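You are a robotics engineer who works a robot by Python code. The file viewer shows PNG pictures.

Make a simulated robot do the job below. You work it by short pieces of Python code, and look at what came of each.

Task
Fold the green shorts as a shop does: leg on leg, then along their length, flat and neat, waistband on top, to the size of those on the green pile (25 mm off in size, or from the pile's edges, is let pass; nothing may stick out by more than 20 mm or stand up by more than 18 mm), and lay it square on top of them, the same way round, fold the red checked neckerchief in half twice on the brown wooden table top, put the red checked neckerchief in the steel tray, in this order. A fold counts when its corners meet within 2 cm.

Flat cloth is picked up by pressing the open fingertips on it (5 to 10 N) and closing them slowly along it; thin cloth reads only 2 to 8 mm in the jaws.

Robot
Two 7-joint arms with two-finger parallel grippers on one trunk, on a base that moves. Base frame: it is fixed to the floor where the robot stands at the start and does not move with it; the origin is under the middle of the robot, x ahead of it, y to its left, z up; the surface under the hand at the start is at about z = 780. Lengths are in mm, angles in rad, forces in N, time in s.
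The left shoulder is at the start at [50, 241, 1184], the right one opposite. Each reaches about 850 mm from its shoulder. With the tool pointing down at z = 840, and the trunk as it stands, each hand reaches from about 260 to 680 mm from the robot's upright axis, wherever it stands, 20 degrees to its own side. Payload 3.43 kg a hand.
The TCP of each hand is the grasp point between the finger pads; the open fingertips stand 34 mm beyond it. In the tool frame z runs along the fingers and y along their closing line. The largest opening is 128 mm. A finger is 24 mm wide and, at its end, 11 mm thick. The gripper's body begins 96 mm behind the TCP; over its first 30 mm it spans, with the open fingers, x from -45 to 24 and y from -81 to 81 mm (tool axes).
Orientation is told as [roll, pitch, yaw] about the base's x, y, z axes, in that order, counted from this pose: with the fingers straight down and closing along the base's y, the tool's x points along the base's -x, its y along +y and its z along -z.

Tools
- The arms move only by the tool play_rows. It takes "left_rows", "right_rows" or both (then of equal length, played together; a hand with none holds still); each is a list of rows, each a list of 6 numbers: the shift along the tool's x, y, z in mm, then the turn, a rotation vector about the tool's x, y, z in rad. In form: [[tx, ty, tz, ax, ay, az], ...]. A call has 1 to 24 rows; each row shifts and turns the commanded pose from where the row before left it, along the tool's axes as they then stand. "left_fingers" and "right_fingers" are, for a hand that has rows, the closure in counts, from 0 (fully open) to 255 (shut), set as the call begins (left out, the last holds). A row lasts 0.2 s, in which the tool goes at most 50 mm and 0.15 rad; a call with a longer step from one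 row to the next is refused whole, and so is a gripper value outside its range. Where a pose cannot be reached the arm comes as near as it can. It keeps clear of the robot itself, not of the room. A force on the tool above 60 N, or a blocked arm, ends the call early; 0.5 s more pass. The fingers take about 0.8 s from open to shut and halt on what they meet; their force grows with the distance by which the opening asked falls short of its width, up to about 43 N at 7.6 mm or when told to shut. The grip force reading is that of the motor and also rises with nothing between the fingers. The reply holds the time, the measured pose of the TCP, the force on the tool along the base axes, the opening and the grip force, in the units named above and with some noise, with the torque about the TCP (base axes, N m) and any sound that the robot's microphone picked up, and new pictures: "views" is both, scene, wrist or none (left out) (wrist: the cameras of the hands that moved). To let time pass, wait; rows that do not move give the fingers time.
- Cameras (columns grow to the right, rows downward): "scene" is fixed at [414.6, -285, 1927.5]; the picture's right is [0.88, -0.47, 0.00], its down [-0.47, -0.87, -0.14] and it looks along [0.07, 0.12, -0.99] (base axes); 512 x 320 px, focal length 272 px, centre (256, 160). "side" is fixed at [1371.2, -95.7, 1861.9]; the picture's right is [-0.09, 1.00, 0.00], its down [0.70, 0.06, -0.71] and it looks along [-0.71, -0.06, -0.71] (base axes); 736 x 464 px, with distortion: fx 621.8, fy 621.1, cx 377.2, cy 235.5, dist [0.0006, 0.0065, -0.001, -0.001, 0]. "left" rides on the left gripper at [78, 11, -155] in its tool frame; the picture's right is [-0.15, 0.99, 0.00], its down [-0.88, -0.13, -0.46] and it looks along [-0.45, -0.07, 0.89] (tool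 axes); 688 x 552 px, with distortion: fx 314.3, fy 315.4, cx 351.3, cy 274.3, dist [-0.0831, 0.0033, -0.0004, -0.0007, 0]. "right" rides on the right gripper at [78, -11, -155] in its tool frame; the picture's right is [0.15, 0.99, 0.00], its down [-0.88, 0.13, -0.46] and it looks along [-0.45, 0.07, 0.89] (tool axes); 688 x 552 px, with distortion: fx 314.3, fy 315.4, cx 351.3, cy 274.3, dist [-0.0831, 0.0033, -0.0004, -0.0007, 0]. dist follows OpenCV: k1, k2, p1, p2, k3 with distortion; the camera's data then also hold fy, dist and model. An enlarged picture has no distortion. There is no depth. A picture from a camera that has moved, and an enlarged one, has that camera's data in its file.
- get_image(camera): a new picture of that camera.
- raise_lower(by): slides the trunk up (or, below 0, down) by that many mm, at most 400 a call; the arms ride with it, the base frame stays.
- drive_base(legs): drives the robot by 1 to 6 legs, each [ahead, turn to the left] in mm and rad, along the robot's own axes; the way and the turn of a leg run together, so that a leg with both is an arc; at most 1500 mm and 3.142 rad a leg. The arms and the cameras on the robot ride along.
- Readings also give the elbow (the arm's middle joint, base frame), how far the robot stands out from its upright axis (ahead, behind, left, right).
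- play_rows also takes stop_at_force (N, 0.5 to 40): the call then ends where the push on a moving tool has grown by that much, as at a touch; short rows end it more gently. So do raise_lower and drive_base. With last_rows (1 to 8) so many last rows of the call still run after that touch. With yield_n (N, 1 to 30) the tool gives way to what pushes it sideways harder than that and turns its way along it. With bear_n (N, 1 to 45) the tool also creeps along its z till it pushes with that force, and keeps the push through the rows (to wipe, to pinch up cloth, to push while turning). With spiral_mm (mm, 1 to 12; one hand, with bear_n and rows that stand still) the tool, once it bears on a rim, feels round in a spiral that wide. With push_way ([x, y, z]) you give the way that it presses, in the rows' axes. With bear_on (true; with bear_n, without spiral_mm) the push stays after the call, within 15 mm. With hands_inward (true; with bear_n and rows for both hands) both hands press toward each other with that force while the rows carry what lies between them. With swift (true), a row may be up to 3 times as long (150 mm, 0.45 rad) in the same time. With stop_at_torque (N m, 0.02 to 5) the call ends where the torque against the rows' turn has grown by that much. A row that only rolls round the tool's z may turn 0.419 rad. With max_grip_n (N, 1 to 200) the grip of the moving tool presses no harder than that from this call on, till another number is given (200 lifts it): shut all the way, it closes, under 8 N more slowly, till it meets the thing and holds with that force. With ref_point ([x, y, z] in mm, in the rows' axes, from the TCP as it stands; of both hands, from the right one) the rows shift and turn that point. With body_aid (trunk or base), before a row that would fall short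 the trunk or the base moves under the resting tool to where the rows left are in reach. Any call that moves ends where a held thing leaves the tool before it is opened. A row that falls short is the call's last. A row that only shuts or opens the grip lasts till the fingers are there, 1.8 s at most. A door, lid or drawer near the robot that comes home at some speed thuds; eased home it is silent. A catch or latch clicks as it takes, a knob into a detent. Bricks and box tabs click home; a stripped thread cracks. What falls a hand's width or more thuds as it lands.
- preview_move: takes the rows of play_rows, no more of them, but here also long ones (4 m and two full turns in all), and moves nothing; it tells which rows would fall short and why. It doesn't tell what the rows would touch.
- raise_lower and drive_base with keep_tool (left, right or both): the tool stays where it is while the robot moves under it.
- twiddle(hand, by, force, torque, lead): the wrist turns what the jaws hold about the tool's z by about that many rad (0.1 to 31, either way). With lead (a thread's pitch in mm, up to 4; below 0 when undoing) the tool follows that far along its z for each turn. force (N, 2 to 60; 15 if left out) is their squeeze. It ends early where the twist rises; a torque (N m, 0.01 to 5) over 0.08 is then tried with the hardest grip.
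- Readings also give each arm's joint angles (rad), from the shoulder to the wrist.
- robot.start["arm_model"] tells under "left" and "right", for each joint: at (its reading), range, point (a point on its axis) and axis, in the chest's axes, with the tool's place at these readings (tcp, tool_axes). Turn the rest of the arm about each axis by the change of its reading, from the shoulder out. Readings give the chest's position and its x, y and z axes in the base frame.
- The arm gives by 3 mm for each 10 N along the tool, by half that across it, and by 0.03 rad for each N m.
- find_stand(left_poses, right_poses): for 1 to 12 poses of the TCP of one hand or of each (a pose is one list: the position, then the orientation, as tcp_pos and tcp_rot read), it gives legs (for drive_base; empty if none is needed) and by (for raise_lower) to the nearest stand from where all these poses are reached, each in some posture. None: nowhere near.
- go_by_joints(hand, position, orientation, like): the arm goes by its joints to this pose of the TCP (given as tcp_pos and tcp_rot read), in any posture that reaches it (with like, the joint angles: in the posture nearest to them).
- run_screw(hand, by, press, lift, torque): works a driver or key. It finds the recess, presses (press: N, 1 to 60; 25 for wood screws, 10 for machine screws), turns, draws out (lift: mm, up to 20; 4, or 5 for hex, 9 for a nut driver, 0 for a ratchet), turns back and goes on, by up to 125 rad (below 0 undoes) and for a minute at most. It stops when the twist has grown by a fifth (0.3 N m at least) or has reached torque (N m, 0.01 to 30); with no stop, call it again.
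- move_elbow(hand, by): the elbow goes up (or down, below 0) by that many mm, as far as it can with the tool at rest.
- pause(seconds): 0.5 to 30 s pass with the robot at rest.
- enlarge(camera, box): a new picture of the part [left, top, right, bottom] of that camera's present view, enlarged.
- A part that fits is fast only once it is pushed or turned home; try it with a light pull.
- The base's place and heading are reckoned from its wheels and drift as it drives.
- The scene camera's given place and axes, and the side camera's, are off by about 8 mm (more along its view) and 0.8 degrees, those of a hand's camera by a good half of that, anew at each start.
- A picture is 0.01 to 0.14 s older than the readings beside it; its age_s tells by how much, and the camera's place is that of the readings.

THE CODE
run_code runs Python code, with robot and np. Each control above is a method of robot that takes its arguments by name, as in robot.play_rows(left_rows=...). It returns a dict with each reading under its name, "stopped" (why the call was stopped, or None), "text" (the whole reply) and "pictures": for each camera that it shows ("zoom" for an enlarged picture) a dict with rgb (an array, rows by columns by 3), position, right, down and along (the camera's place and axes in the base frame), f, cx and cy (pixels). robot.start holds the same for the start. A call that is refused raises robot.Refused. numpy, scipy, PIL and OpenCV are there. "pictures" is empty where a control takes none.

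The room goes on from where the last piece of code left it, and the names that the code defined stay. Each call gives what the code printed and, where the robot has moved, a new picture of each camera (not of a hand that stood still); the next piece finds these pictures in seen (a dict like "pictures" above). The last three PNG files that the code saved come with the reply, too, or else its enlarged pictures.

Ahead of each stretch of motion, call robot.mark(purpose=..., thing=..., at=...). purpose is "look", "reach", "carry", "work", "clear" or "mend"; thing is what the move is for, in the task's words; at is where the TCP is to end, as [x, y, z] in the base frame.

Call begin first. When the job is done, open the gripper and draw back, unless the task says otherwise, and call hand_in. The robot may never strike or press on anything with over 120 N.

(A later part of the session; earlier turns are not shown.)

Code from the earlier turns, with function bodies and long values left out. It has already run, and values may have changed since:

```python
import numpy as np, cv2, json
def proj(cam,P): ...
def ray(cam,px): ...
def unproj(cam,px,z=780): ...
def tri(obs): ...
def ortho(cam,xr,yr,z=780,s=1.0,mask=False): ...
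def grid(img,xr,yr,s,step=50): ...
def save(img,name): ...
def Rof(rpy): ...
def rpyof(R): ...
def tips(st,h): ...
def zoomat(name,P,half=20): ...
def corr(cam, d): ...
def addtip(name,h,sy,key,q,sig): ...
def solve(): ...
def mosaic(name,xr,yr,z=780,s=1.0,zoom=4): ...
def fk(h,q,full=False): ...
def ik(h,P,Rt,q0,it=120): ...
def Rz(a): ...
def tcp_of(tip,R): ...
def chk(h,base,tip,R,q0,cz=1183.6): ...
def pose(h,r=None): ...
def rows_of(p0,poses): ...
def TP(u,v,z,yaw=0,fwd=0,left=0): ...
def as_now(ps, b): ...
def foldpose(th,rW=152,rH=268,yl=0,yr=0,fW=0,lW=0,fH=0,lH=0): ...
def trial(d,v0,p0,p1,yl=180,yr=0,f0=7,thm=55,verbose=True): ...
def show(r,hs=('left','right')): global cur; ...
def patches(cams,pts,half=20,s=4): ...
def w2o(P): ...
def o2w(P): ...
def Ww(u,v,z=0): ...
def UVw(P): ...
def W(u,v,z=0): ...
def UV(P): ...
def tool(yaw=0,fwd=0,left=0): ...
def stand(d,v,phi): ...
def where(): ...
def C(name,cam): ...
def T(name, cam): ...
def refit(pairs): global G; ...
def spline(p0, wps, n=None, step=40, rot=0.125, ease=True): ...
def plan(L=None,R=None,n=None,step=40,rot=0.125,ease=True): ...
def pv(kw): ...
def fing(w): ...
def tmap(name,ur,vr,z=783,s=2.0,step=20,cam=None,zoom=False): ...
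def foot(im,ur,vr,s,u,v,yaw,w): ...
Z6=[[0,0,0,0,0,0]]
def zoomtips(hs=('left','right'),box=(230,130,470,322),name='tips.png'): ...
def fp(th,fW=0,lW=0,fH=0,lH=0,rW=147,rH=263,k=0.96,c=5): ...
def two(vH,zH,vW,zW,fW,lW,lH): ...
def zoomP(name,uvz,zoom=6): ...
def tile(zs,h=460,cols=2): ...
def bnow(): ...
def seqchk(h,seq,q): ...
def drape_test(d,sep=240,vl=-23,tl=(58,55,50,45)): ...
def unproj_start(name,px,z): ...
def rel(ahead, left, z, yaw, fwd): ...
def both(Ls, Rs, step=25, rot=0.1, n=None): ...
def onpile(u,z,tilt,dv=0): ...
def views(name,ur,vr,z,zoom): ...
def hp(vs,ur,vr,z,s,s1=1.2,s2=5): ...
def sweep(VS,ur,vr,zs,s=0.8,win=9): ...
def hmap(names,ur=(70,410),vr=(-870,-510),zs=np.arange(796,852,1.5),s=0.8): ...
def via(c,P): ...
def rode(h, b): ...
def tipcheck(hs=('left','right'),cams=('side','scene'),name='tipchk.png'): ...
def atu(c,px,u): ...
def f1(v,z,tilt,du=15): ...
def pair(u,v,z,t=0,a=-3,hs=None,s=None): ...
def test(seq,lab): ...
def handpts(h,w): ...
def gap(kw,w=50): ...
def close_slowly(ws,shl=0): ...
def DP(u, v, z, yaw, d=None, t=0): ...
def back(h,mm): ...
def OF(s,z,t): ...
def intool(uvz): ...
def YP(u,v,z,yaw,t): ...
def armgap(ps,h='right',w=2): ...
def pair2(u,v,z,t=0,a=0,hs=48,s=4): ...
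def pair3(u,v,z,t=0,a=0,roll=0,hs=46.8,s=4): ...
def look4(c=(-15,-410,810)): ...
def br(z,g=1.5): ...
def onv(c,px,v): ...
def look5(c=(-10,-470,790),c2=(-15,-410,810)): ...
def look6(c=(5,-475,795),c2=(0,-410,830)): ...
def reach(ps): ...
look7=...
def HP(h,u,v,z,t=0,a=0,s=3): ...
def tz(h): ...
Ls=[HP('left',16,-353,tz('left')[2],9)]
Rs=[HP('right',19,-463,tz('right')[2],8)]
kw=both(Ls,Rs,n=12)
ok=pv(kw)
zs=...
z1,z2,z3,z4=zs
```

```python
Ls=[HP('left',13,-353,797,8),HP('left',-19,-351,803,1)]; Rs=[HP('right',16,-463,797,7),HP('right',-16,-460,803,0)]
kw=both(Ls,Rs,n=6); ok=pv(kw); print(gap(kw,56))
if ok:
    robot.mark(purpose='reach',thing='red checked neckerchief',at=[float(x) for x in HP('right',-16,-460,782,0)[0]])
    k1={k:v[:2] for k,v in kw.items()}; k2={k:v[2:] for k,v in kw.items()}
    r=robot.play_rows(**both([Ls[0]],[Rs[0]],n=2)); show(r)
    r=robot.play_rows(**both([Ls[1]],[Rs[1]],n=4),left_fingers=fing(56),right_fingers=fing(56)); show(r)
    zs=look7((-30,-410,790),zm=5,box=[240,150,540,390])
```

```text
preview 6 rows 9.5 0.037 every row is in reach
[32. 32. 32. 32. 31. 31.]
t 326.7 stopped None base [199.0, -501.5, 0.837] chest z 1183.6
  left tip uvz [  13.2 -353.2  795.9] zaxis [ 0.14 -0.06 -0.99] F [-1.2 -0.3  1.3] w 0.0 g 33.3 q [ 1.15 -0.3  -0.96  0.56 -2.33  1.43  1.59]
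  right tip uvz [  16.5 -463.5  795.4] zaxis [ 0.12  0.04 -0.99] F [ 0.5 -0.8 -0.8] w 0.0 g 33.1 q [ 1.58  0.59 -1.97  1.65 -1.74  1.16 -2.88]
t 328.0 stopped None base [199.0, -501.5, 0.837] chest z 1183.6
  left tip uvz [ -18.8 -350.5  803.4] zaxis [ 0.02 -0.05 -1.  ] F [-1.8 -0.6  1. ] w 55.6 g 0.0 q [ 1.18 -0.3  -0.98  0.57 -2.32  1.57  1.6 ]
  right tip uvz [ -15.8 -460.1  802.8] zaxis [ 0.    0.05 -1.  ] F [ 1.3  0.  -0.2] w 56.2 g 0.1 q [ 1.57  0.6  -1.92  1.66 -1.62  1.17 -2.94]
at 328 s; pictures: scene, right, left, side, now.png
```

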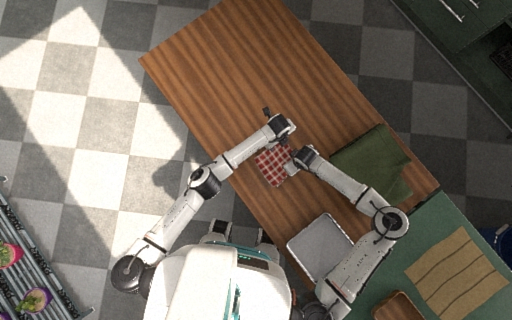

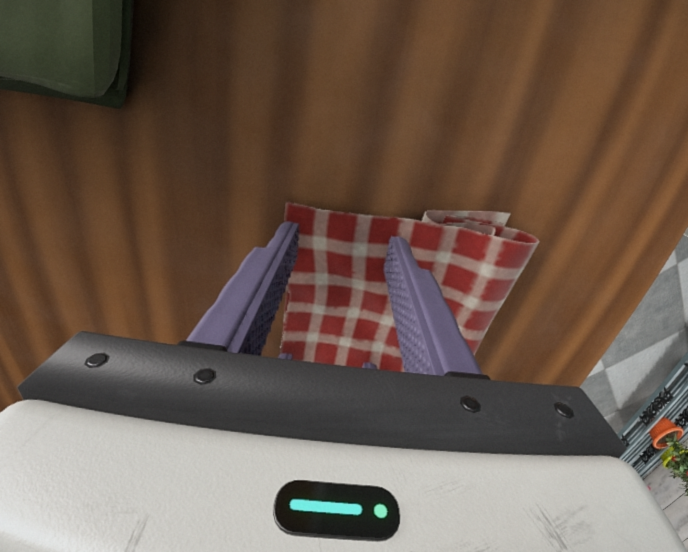

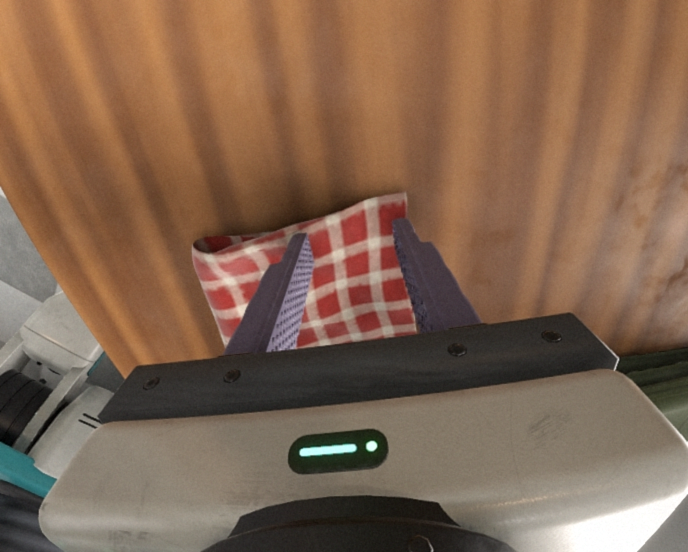

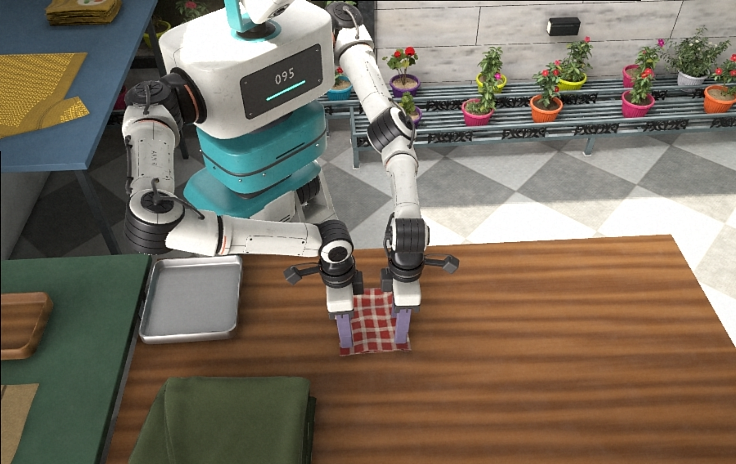

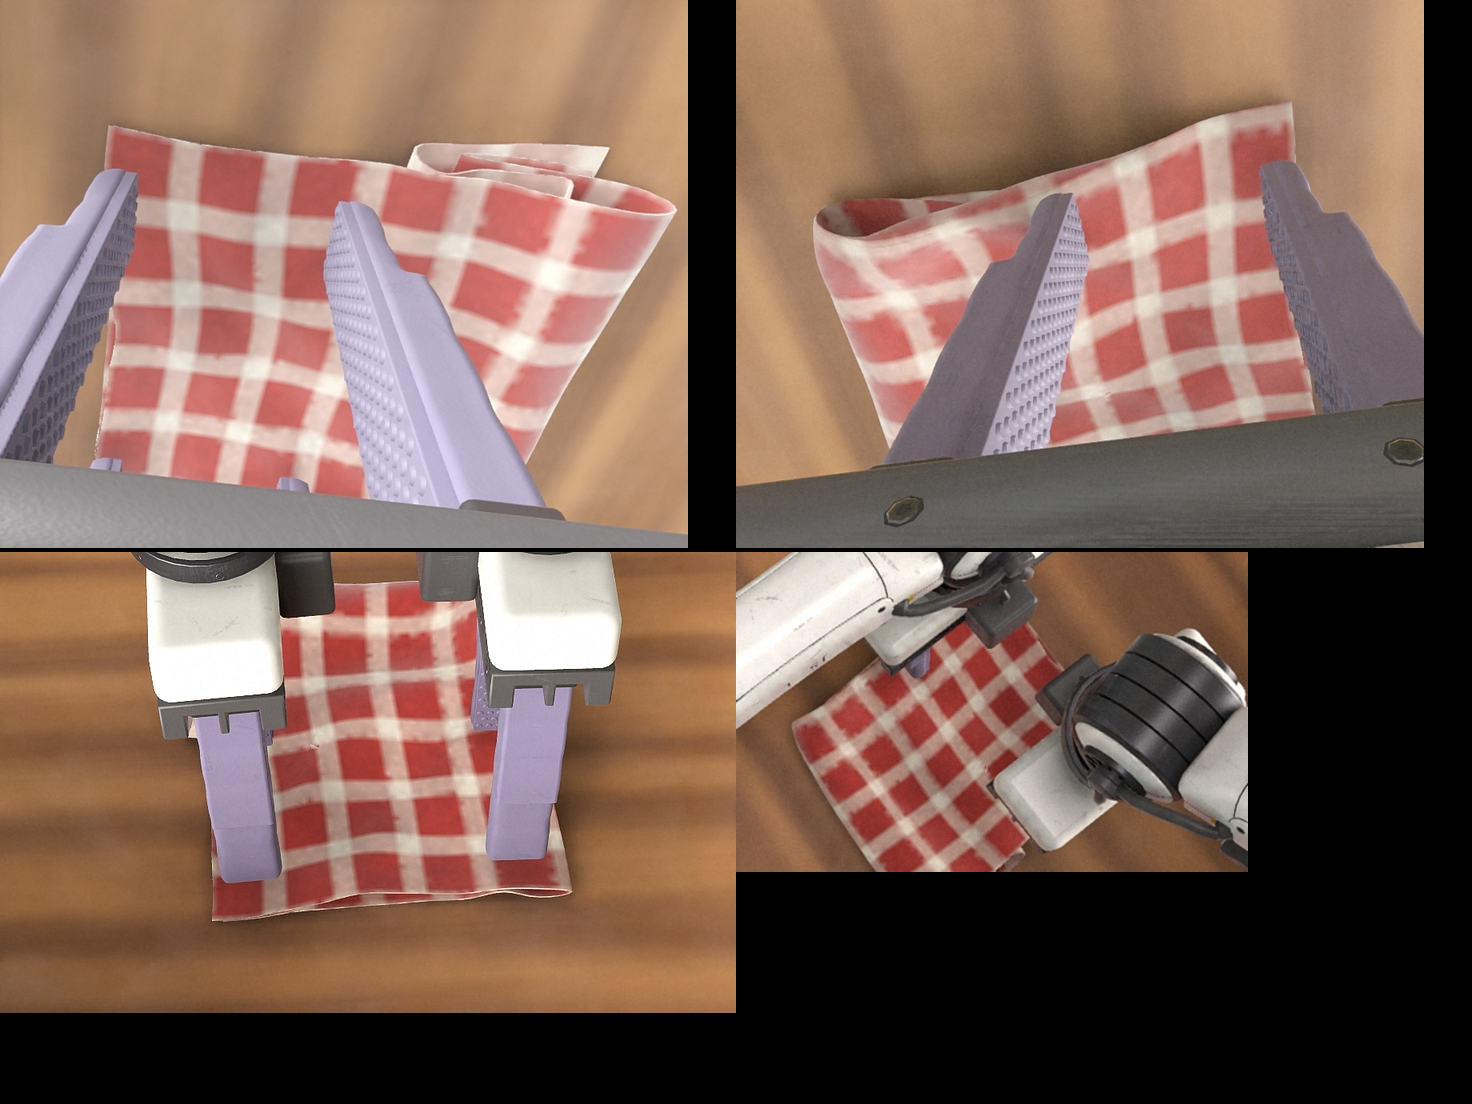

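```python
z1,z2,z3,z4=zs
FR=tri([(z1,(109,126)),(z3,(213,368))]); Mf=tri([(z2,(1291-736,102)),(z3,(571,339))])
print('FR',FR.round(1),'Mf',Mf.round(1),'right edge',unproj(z1,(350,161),786).round(1),'M edge',unproj(z2,(1070-736,167),790).round(1),'ridgeM',unproj(z2,(815-736,220),795).round(1))
ur=FR[0]-1-13.5-28; ul=Mf[0]-1.5-13.5-28
Ls=[HP('left',ul,-350,783,1)]; Rs=[HP('right',ur,-460,782.5,0)]
kw=both(Ls,Rs,n=4); ok=pv(kw); print(gap(kw,56),ul,ur)
if ok:
    r=robot.play_rows(**kw); show(r)
    r=robot.play_rows(left_rows=Z6*4,right_rows=Z6*4,bear_n=9); show(r)
    zs=look7((-30,-410,790),zm=5,box=[240,150,540,390])
```

```text
FR [  26.  -476.8  781.8] Mf [  23.3 -329.6  783.7] right edge [ -47.4 -477.9  786. ] M edge [ -47.8 -336.9  790. ] ridgeM [-130.2 -339.7  795. ]
preview 4 rows 6.1 0.002 every row is in reach
[31. 32. 32. 32.] -19.733938919583657 -16.461060934096448
t 329.2 stopped None base [199.0, -501.5, 0.837] chest z 1183.4
  left tip uvz [ -20.3 -350.2  782.7] zaxis [ 0.01 -0.05 -1.  ] F [-1.9 -1.2  4.2] w 55.6 g 0.2 q [ 1.18 -0.31 -1.06  0.49 -2.24  1.5   1.58]
  right tip uvz [ -16.1 -460.   782.7] zaxis [-0.    0.06 -1.  ] F [ 1.2 -0.6  1. ] w 56.2 g 0.0 q [ 1.53  0.59 -1.93  1.63 -1.64  1.13 -2.95]
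t 330.1 stopped None base [199.0, -501.5, 0.837] chest z 1183.5
  left tip uvz [ -20.3 -350.2  782.2] zaxis [ 0.01 -0.05 -1.  ] F [-1.7 -0.2  9.3] w 55.6 g 0.1 q [ 1.18 -0.32 -1.06  0.48 -2.24  1.5   1.57]
  right tip uvz [ -16.3 -459.6  781.7] zaxis [-0.    0.06 -1.  ] F [ 1.1 -1.8  9.3] w 56.2 g 0.2 q [ 1.52  0.59 -1.93  1.63 -1.65  1.13 -2.95]
at 330 s; pictures: scene, right, left, side, now.png
```

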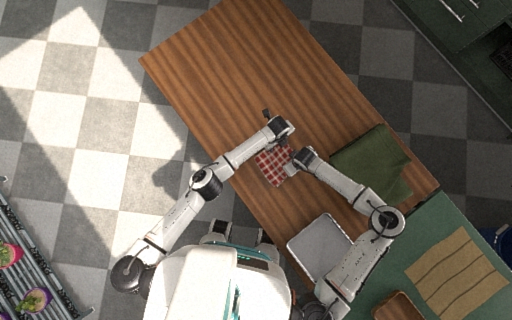

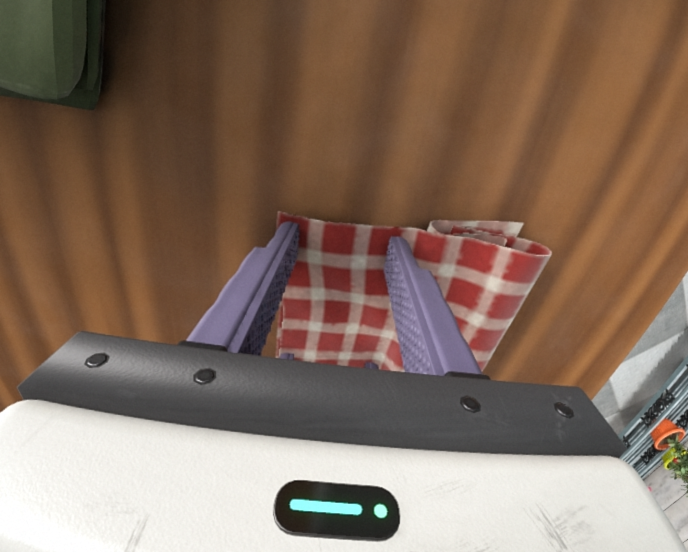

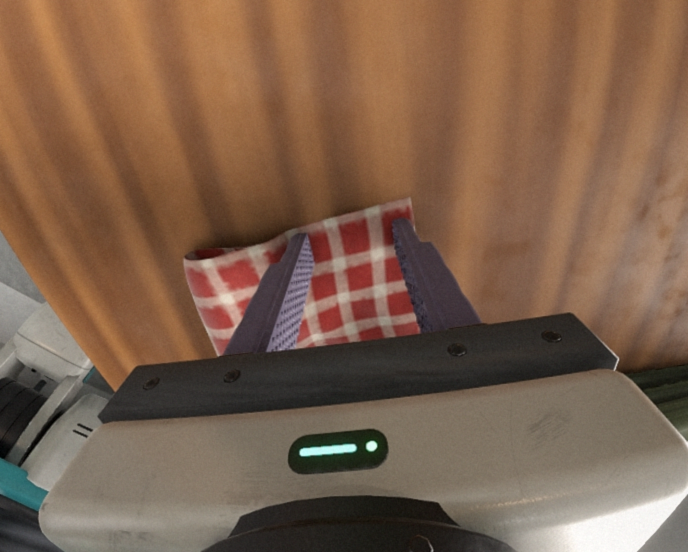

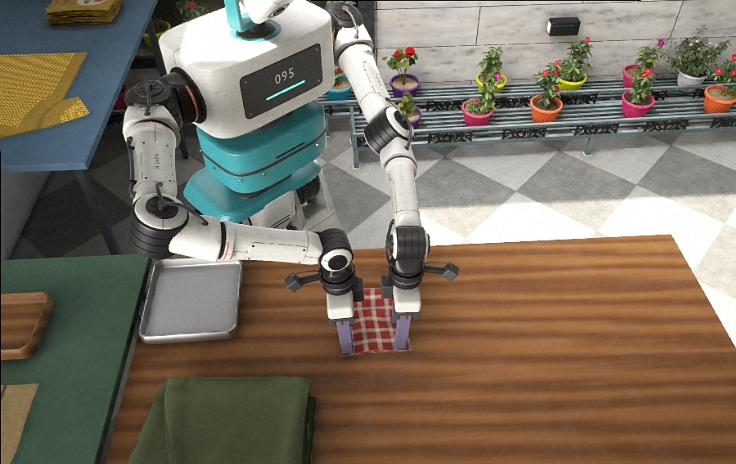

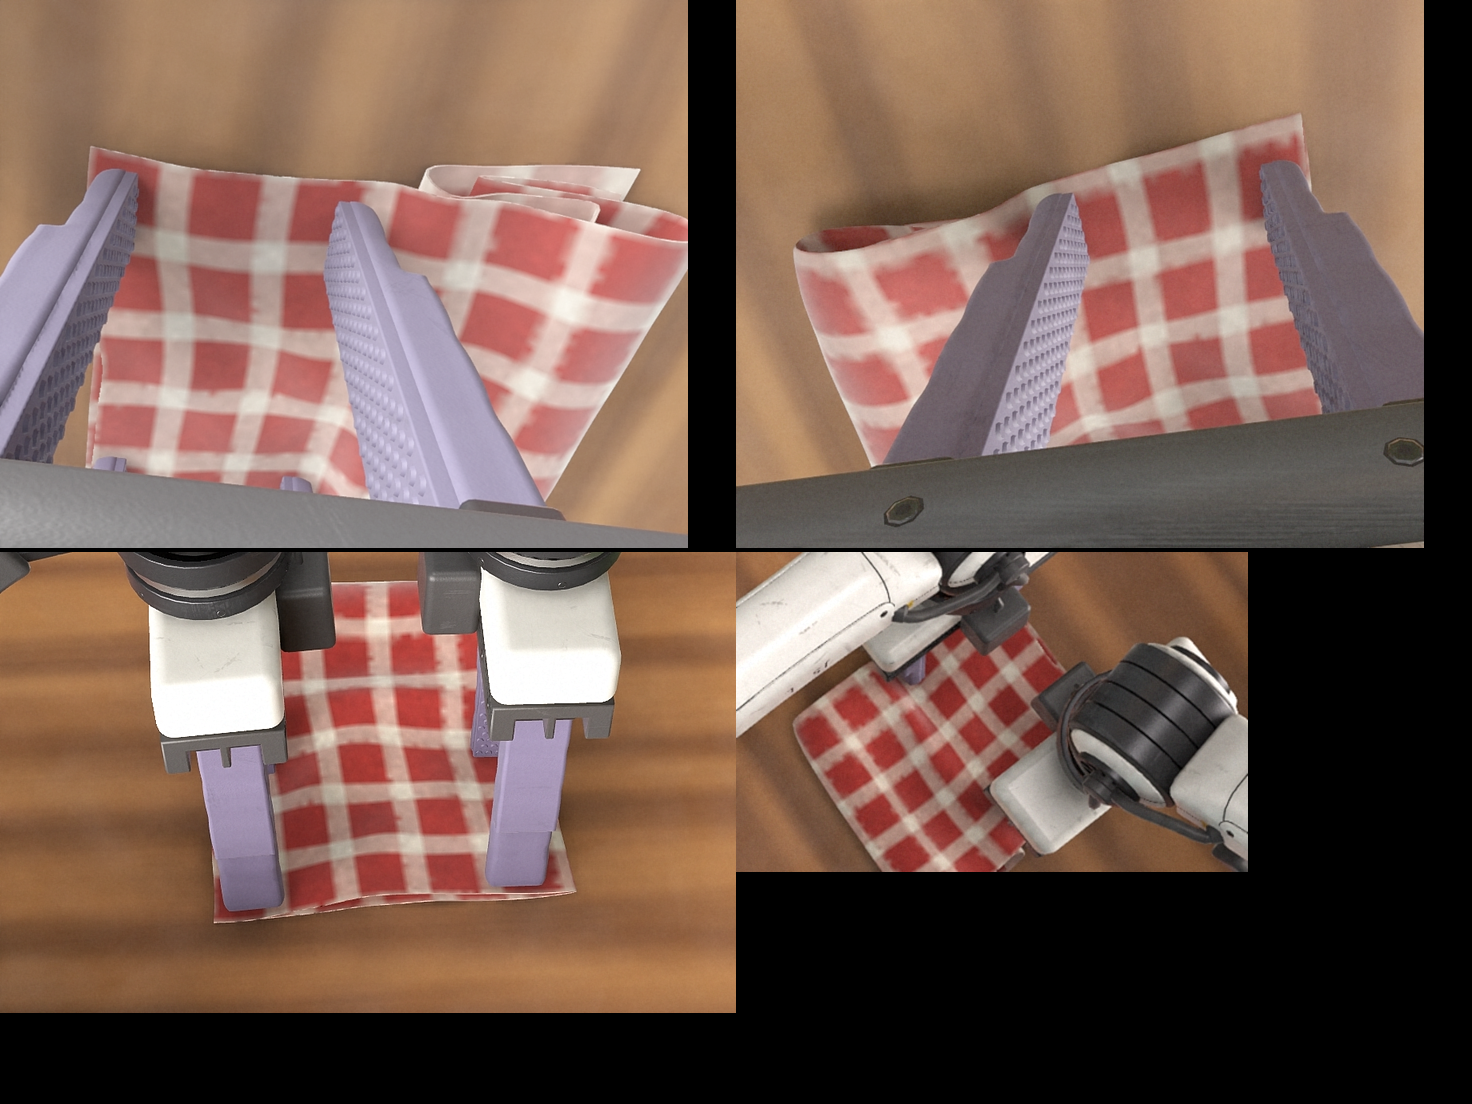

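```python
for w in (47,38,29,20,12):
    r=robot.play_rows(left_rows=Z6,right_rows=Z6,left_fingers=fing(w),right_fingers=fing(w),bear_n=9)
    print(w,r['left_width'],r['right_width'],r['left_ft_force'],r['right_ft_force'])
r=robot.play_rows(left_rows=Z6*2,right_rows=Z6*2,left_fingers=255,right_fingers=255,bear_n=8); show(r)
zs=look7((-30,-410,790),zm=5,box=[280,160,480,320])
```

```text
47 45.8 46.4 [-2.8, -0.4, 8.4] [0.8, -1.1, 8.8]
38 36.0 36.4 [-2.1, -0.3, 9.1] [-0.3, -2.0, 7.2]
29 29.0 29.4 [-0.9, -0.8, 8.0] [-0.3, -1.7, 8.9]
20 19.2 19.8 [-1.2, -1.1, 8.1] [0.2, -2.3, 8.6]
12 10.4 10.4 [-1.8, -1.6, 10.4] [-0.3, -2.2, 8.6]
t 340.0 stopped None base [199.0, -501.5, 0.837] chest z 1183.4
  left tip uvz [ -19.6 -351.1  782.4] zaxis [ 0.02 -0.05 -1.  ] F [ 0.3 -1.7  8. ] w 3.2 g 10.8 q [ 1.18 -0.31 -1.06  0.49 -2.24  1.49  1.57]
  right tip uvz [ -16.  -458.1  781.7] zaxis [ 0.01  0.06 -1.  ] F [ 0.5 -2.8  9.3] w 3.6 g 11.2 q [ 1.52  0.59 -1.93  1.62 -1.65  1.13 -2.94]
at 340 s; pictures: scene, right, left, side, now.png
```

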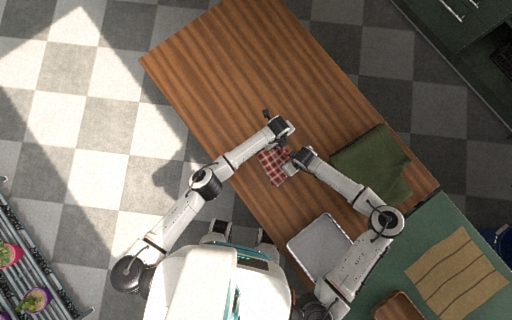

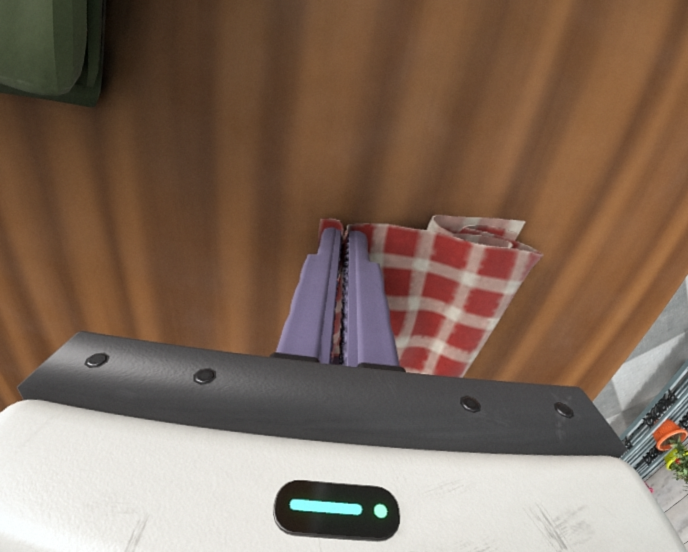

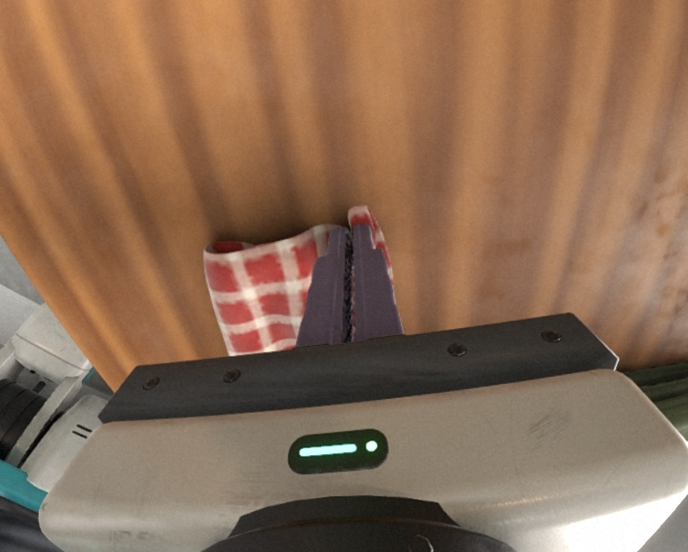

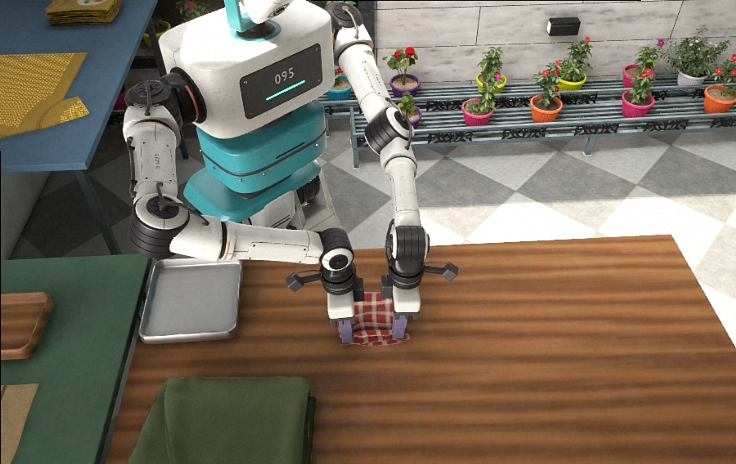

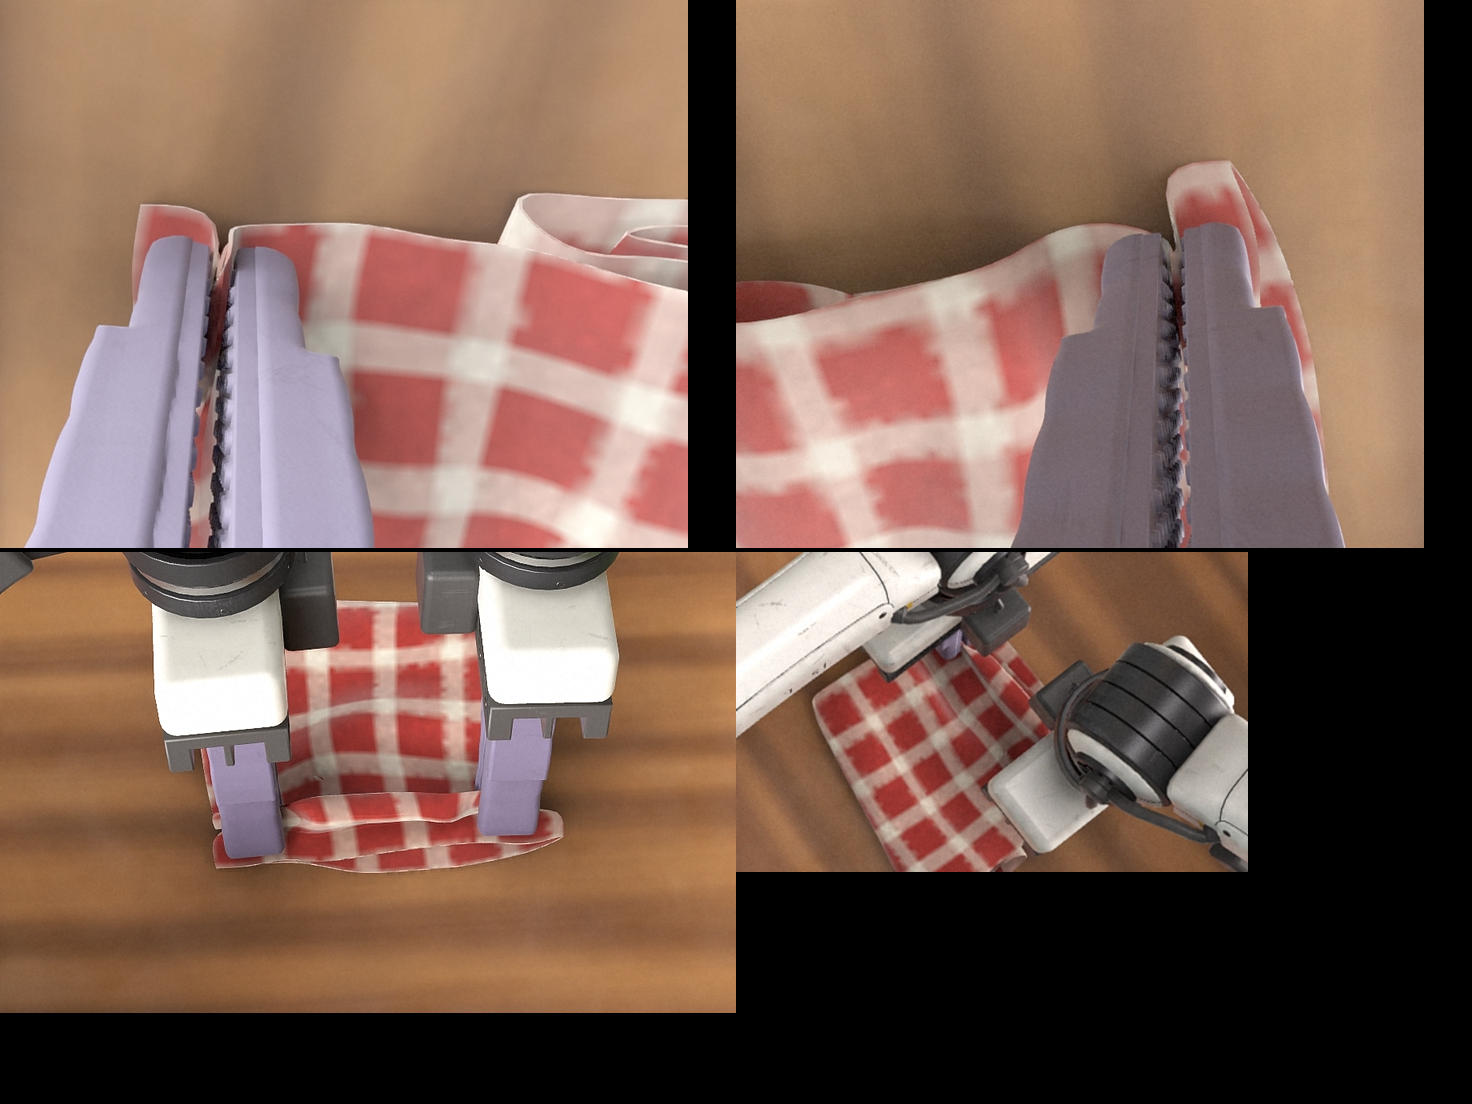

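```python
def PP(u,z,t=0,v=-404.6,a=0,hs=53.7,du=1.8):
    # the two hands on the far end: left is du nearer, right du farther
    A=Rz(np.radians(a)); pl=A@np.array([-du,hs,0]); pr=A@np.array([du,-hs,0])
    return [HP('left',u+pl[0],v+pl[1],z,t,a),HP('right',u+pr[0],v+pr[1],z,t,a)]
ws=[PP(-30,828,3)]
kw=both([w[0] for w in ws],[w[1] for w in ws],n=6); ok=pv(kw); print(gap(kw,3))
if ok:
    robot.mark(purpose='work',thing='red checked neckerchief',at=[float(x) for x in PP(-30,1020,12)[1][0]])
    r=robot.play_rows(**kw); show(r)
    zs=look7((-30,-405,810),zm=5.5,box=[280,160,480,320])
```

```text
preview 6 rows 9.8 0.01 every row is in reach
[30. 30. 30. 29. 29. 29.]
t 341.7 stopped None base [199.0, -501.5, 0.837] chest z 1183.4
  left tip uvz [ -32.4 -350.2  824.8] zaxis [ 0.05 -0.06 -1.  ] F [ 0.4 -2.   1.3] w 3.2 g 10.5 q [ 1.16 -0.16 -1.05  0.85 -2.22  1.64  1.72]
  right tip uvz [ -28.6 -459.5  822.9] zaxis [ 0.04  0.05 -1.  ] F [ 0.2  0.1 -0.9] w 3.4 g 11.9 q [ 1.61  0.6  -1.91  1.73 -1.65  1.22 -2.85]
at 342 s; pictures: scene, right, left, side, now.png
```

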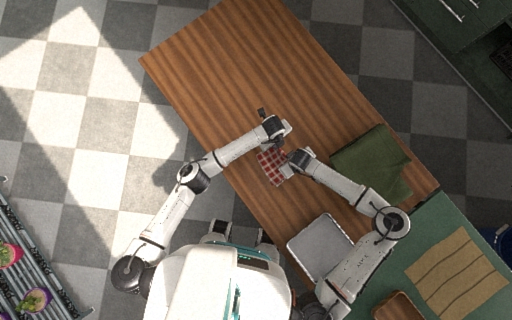

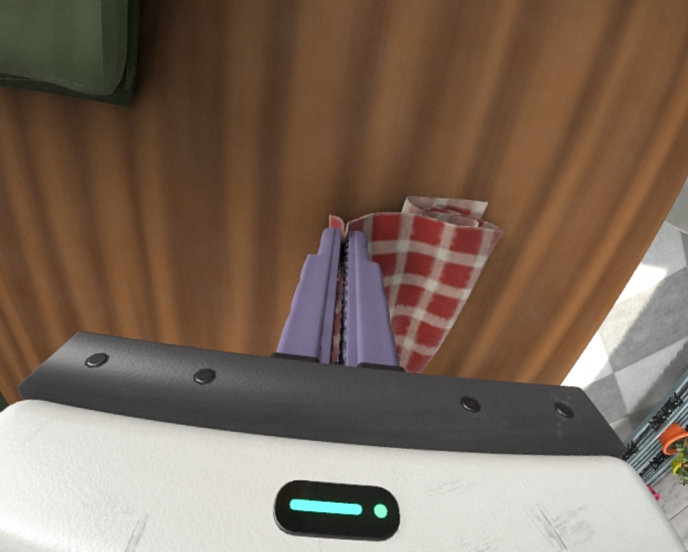

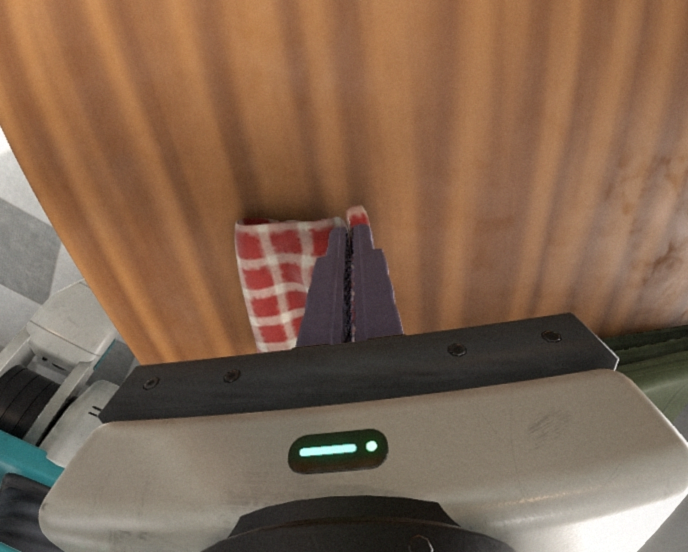

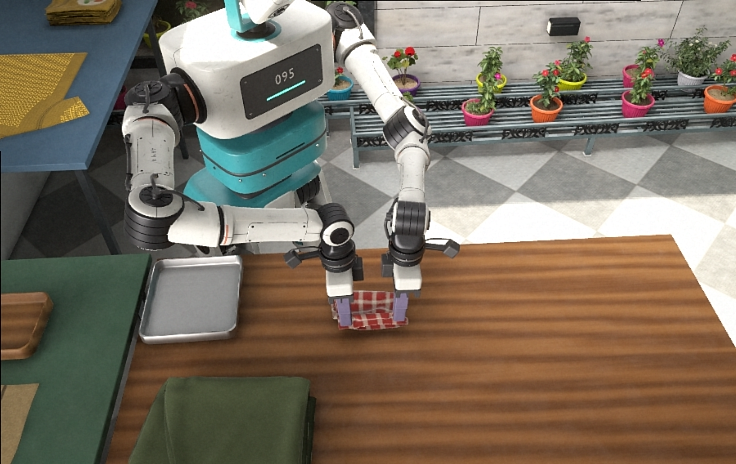

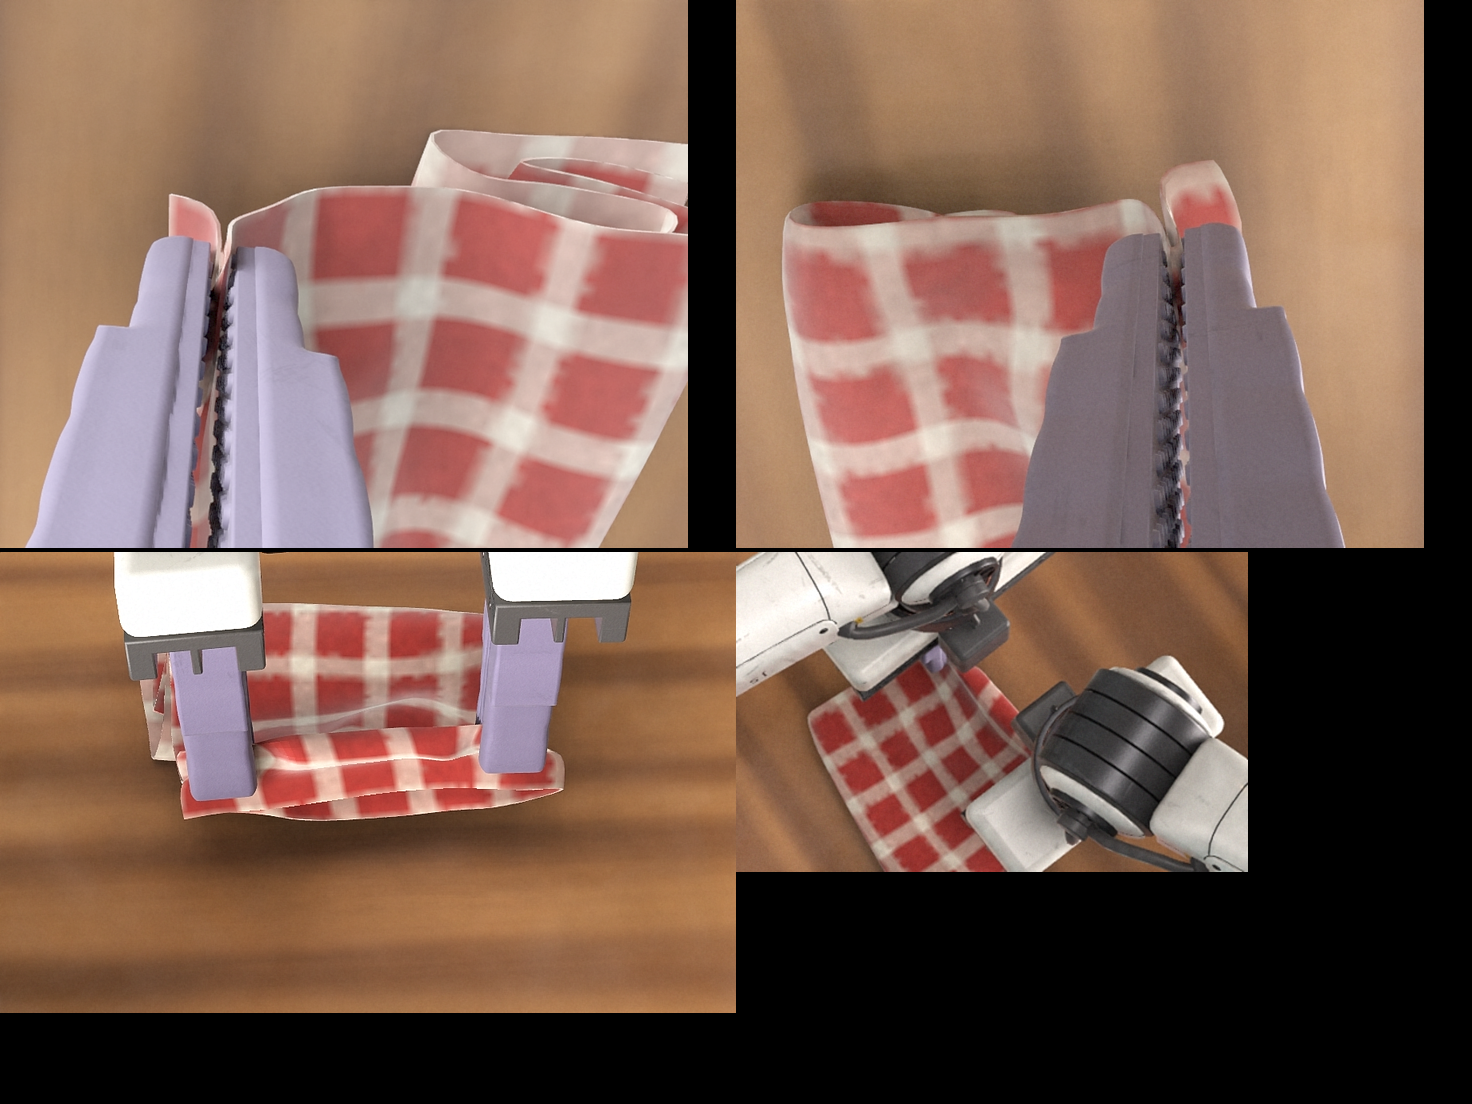

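```python
ws=[PP(-45,900,3),PP(-42,975,4),PP(-25,1030,6)]
kw=both([w[0] for w in ws],[w[1] for w in ws],n=18); ok=pv(kw); print(gap(kw,3))
if ok:
    r=robot.play_rows(**kw); show(r)
    zs=look7((-30,-405,900),zm=3.6,box=[250,130,480,314])
```

```text
preview 18 rows 14.7 0.008 every row is in reach
[31. 31. 30. 30. 30. 29. 29. 29. 29. 29. 29. 29. 29. 29. 29. 29. 29. 29.]
t 345.8 stopped None base [199.0, -501.5, 0.837] chest z 1181.9
  left tip uvz [ -26.9 -351.7 1029.9] zaxis [ 0.11 -0.05 -0.99] F [-0.4 -2.   1.9] w 3.2 g 10.3 q [ 1.59 -0.12 -1.12  0.91 -1.83  1.81  1.84]
  right tip uvz [ -24.2 -458.9 1029.6] zaxis [ 0.11  0.05 -0.99] F [ 0.7 -0.3 -2.6] w 3.2 g 10.8 q [ 1.96  0.61 -1.7   1.75 -1.36  1.59 -2.89]
at 346 s; pictures: scene, right, left, side, now.png
```

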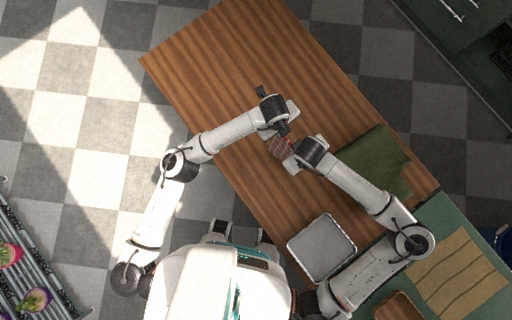

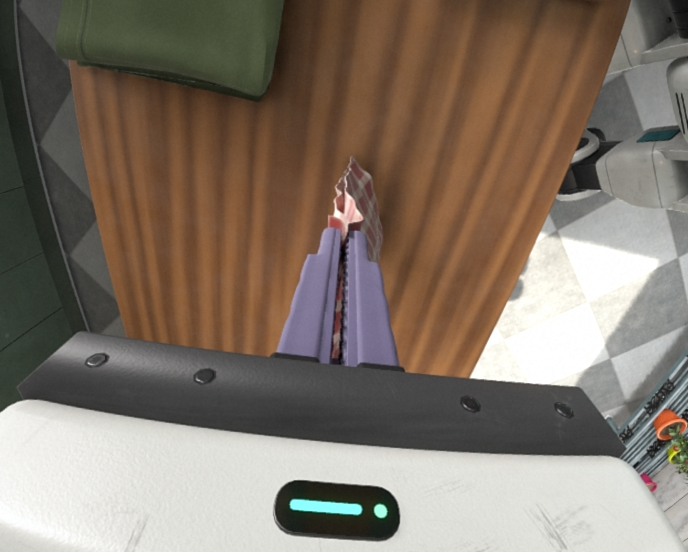

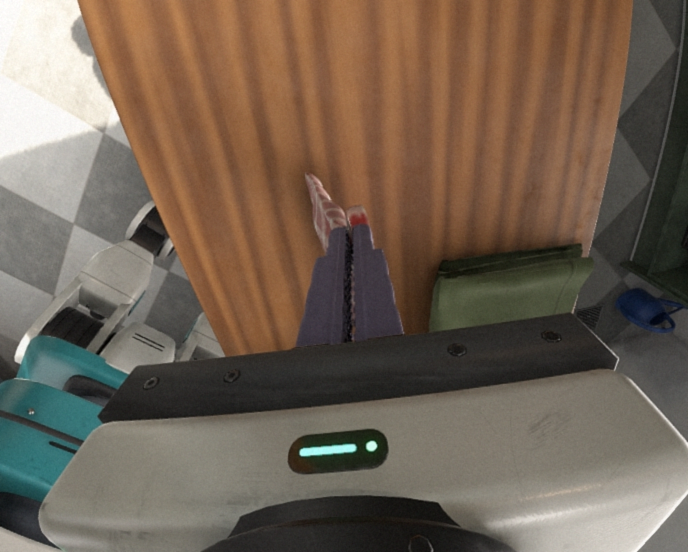

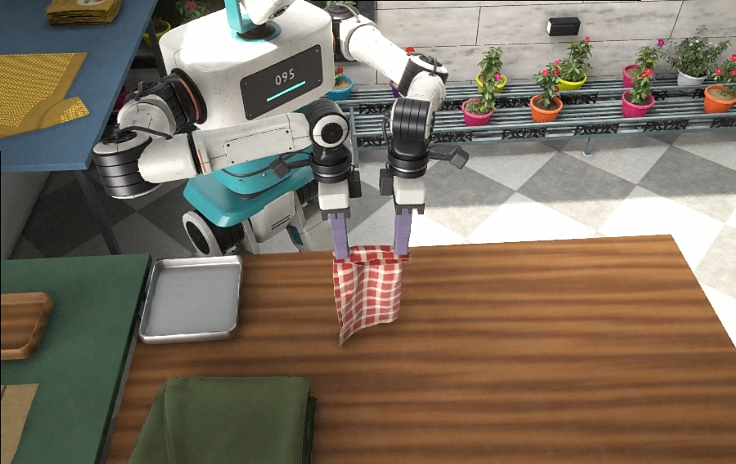

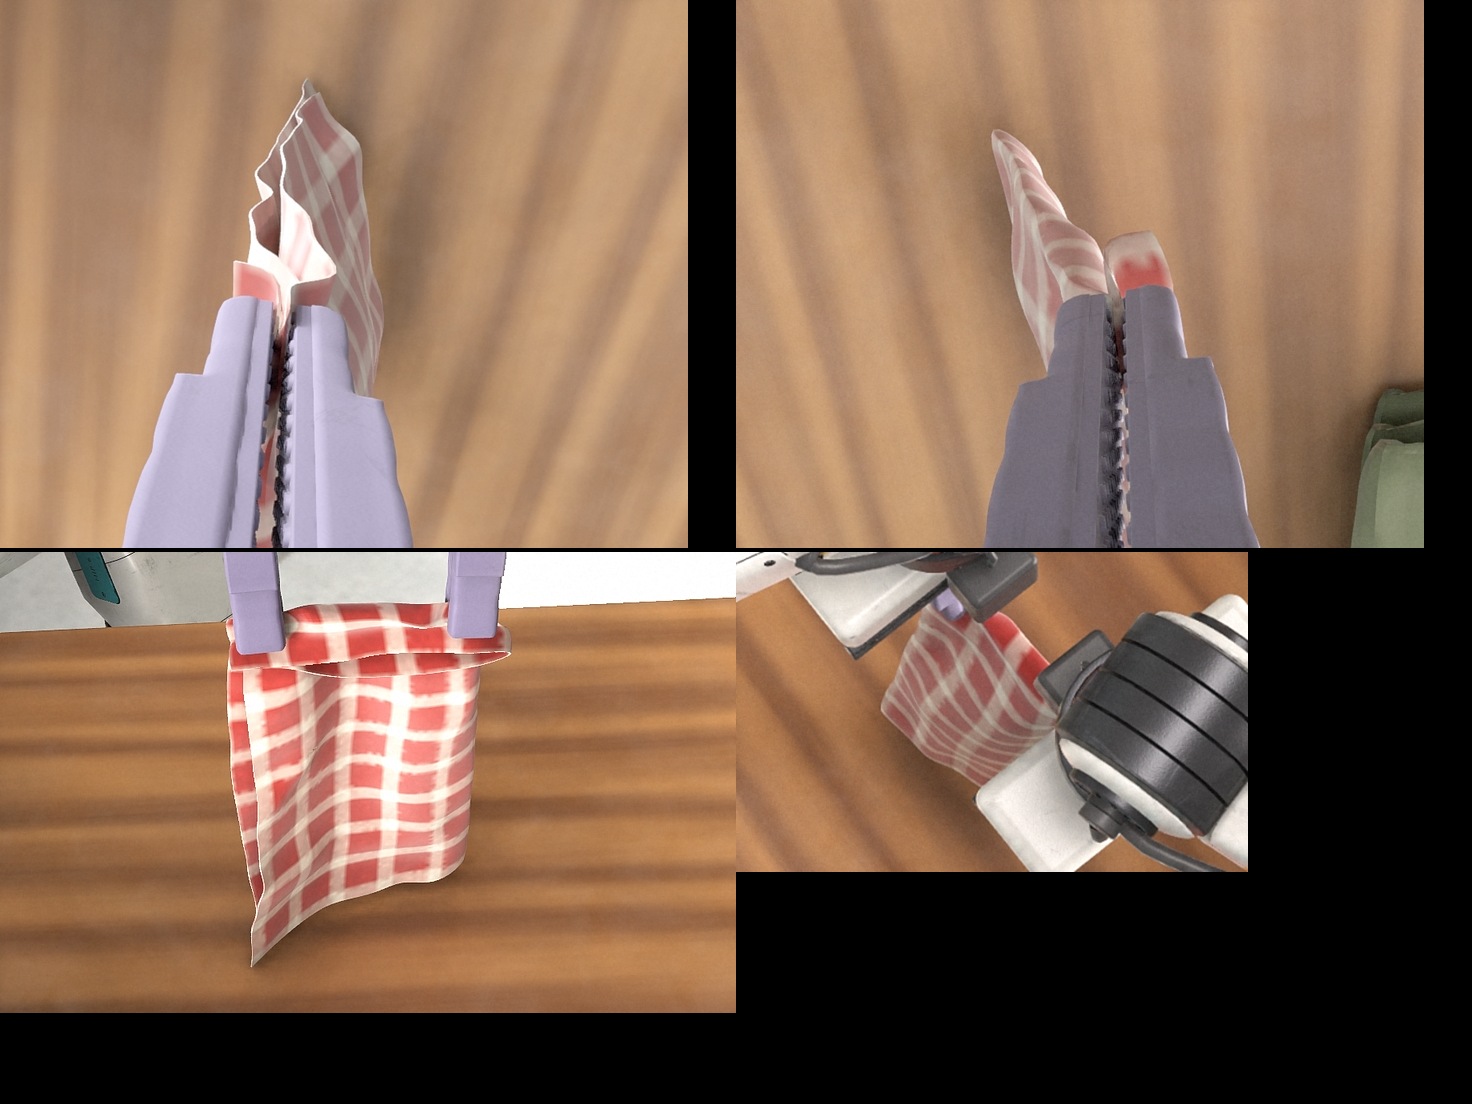

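```python
z1,z2,z3,z4=zs
NL=tri([(z1,(307,79)),(z3,(252,414))]); print('NL',NL.round(1))
Mn=tri([(z2,(997-736,130)),(z3,(458,320))]); print('Mn',Mn.round(1), tri([(z4,(882-736,155)),(z3,(458,320))]).round(1))
za=T('right',robot.enlarge(camera='right',box=[320,145,390,201])['pictures']['zoom']); zb=zoomP('side',NL+[0,10,15],12)
zc=zoomP('side',(-30,-405,900),4.5); zd=T('left',robot.enlarge(camera='left',box=[285,165,365,229])['pictures']['zoom'])
save(tile([br(za),zb,zc,br(zd)]),'now.png')
```

```text
NL [   0.4 -476.1  778.1]
Mn [ -55.1 -351.   782.9] [ -58.1 -349.9  780.1]
at 347 s; pictures: now.png
```

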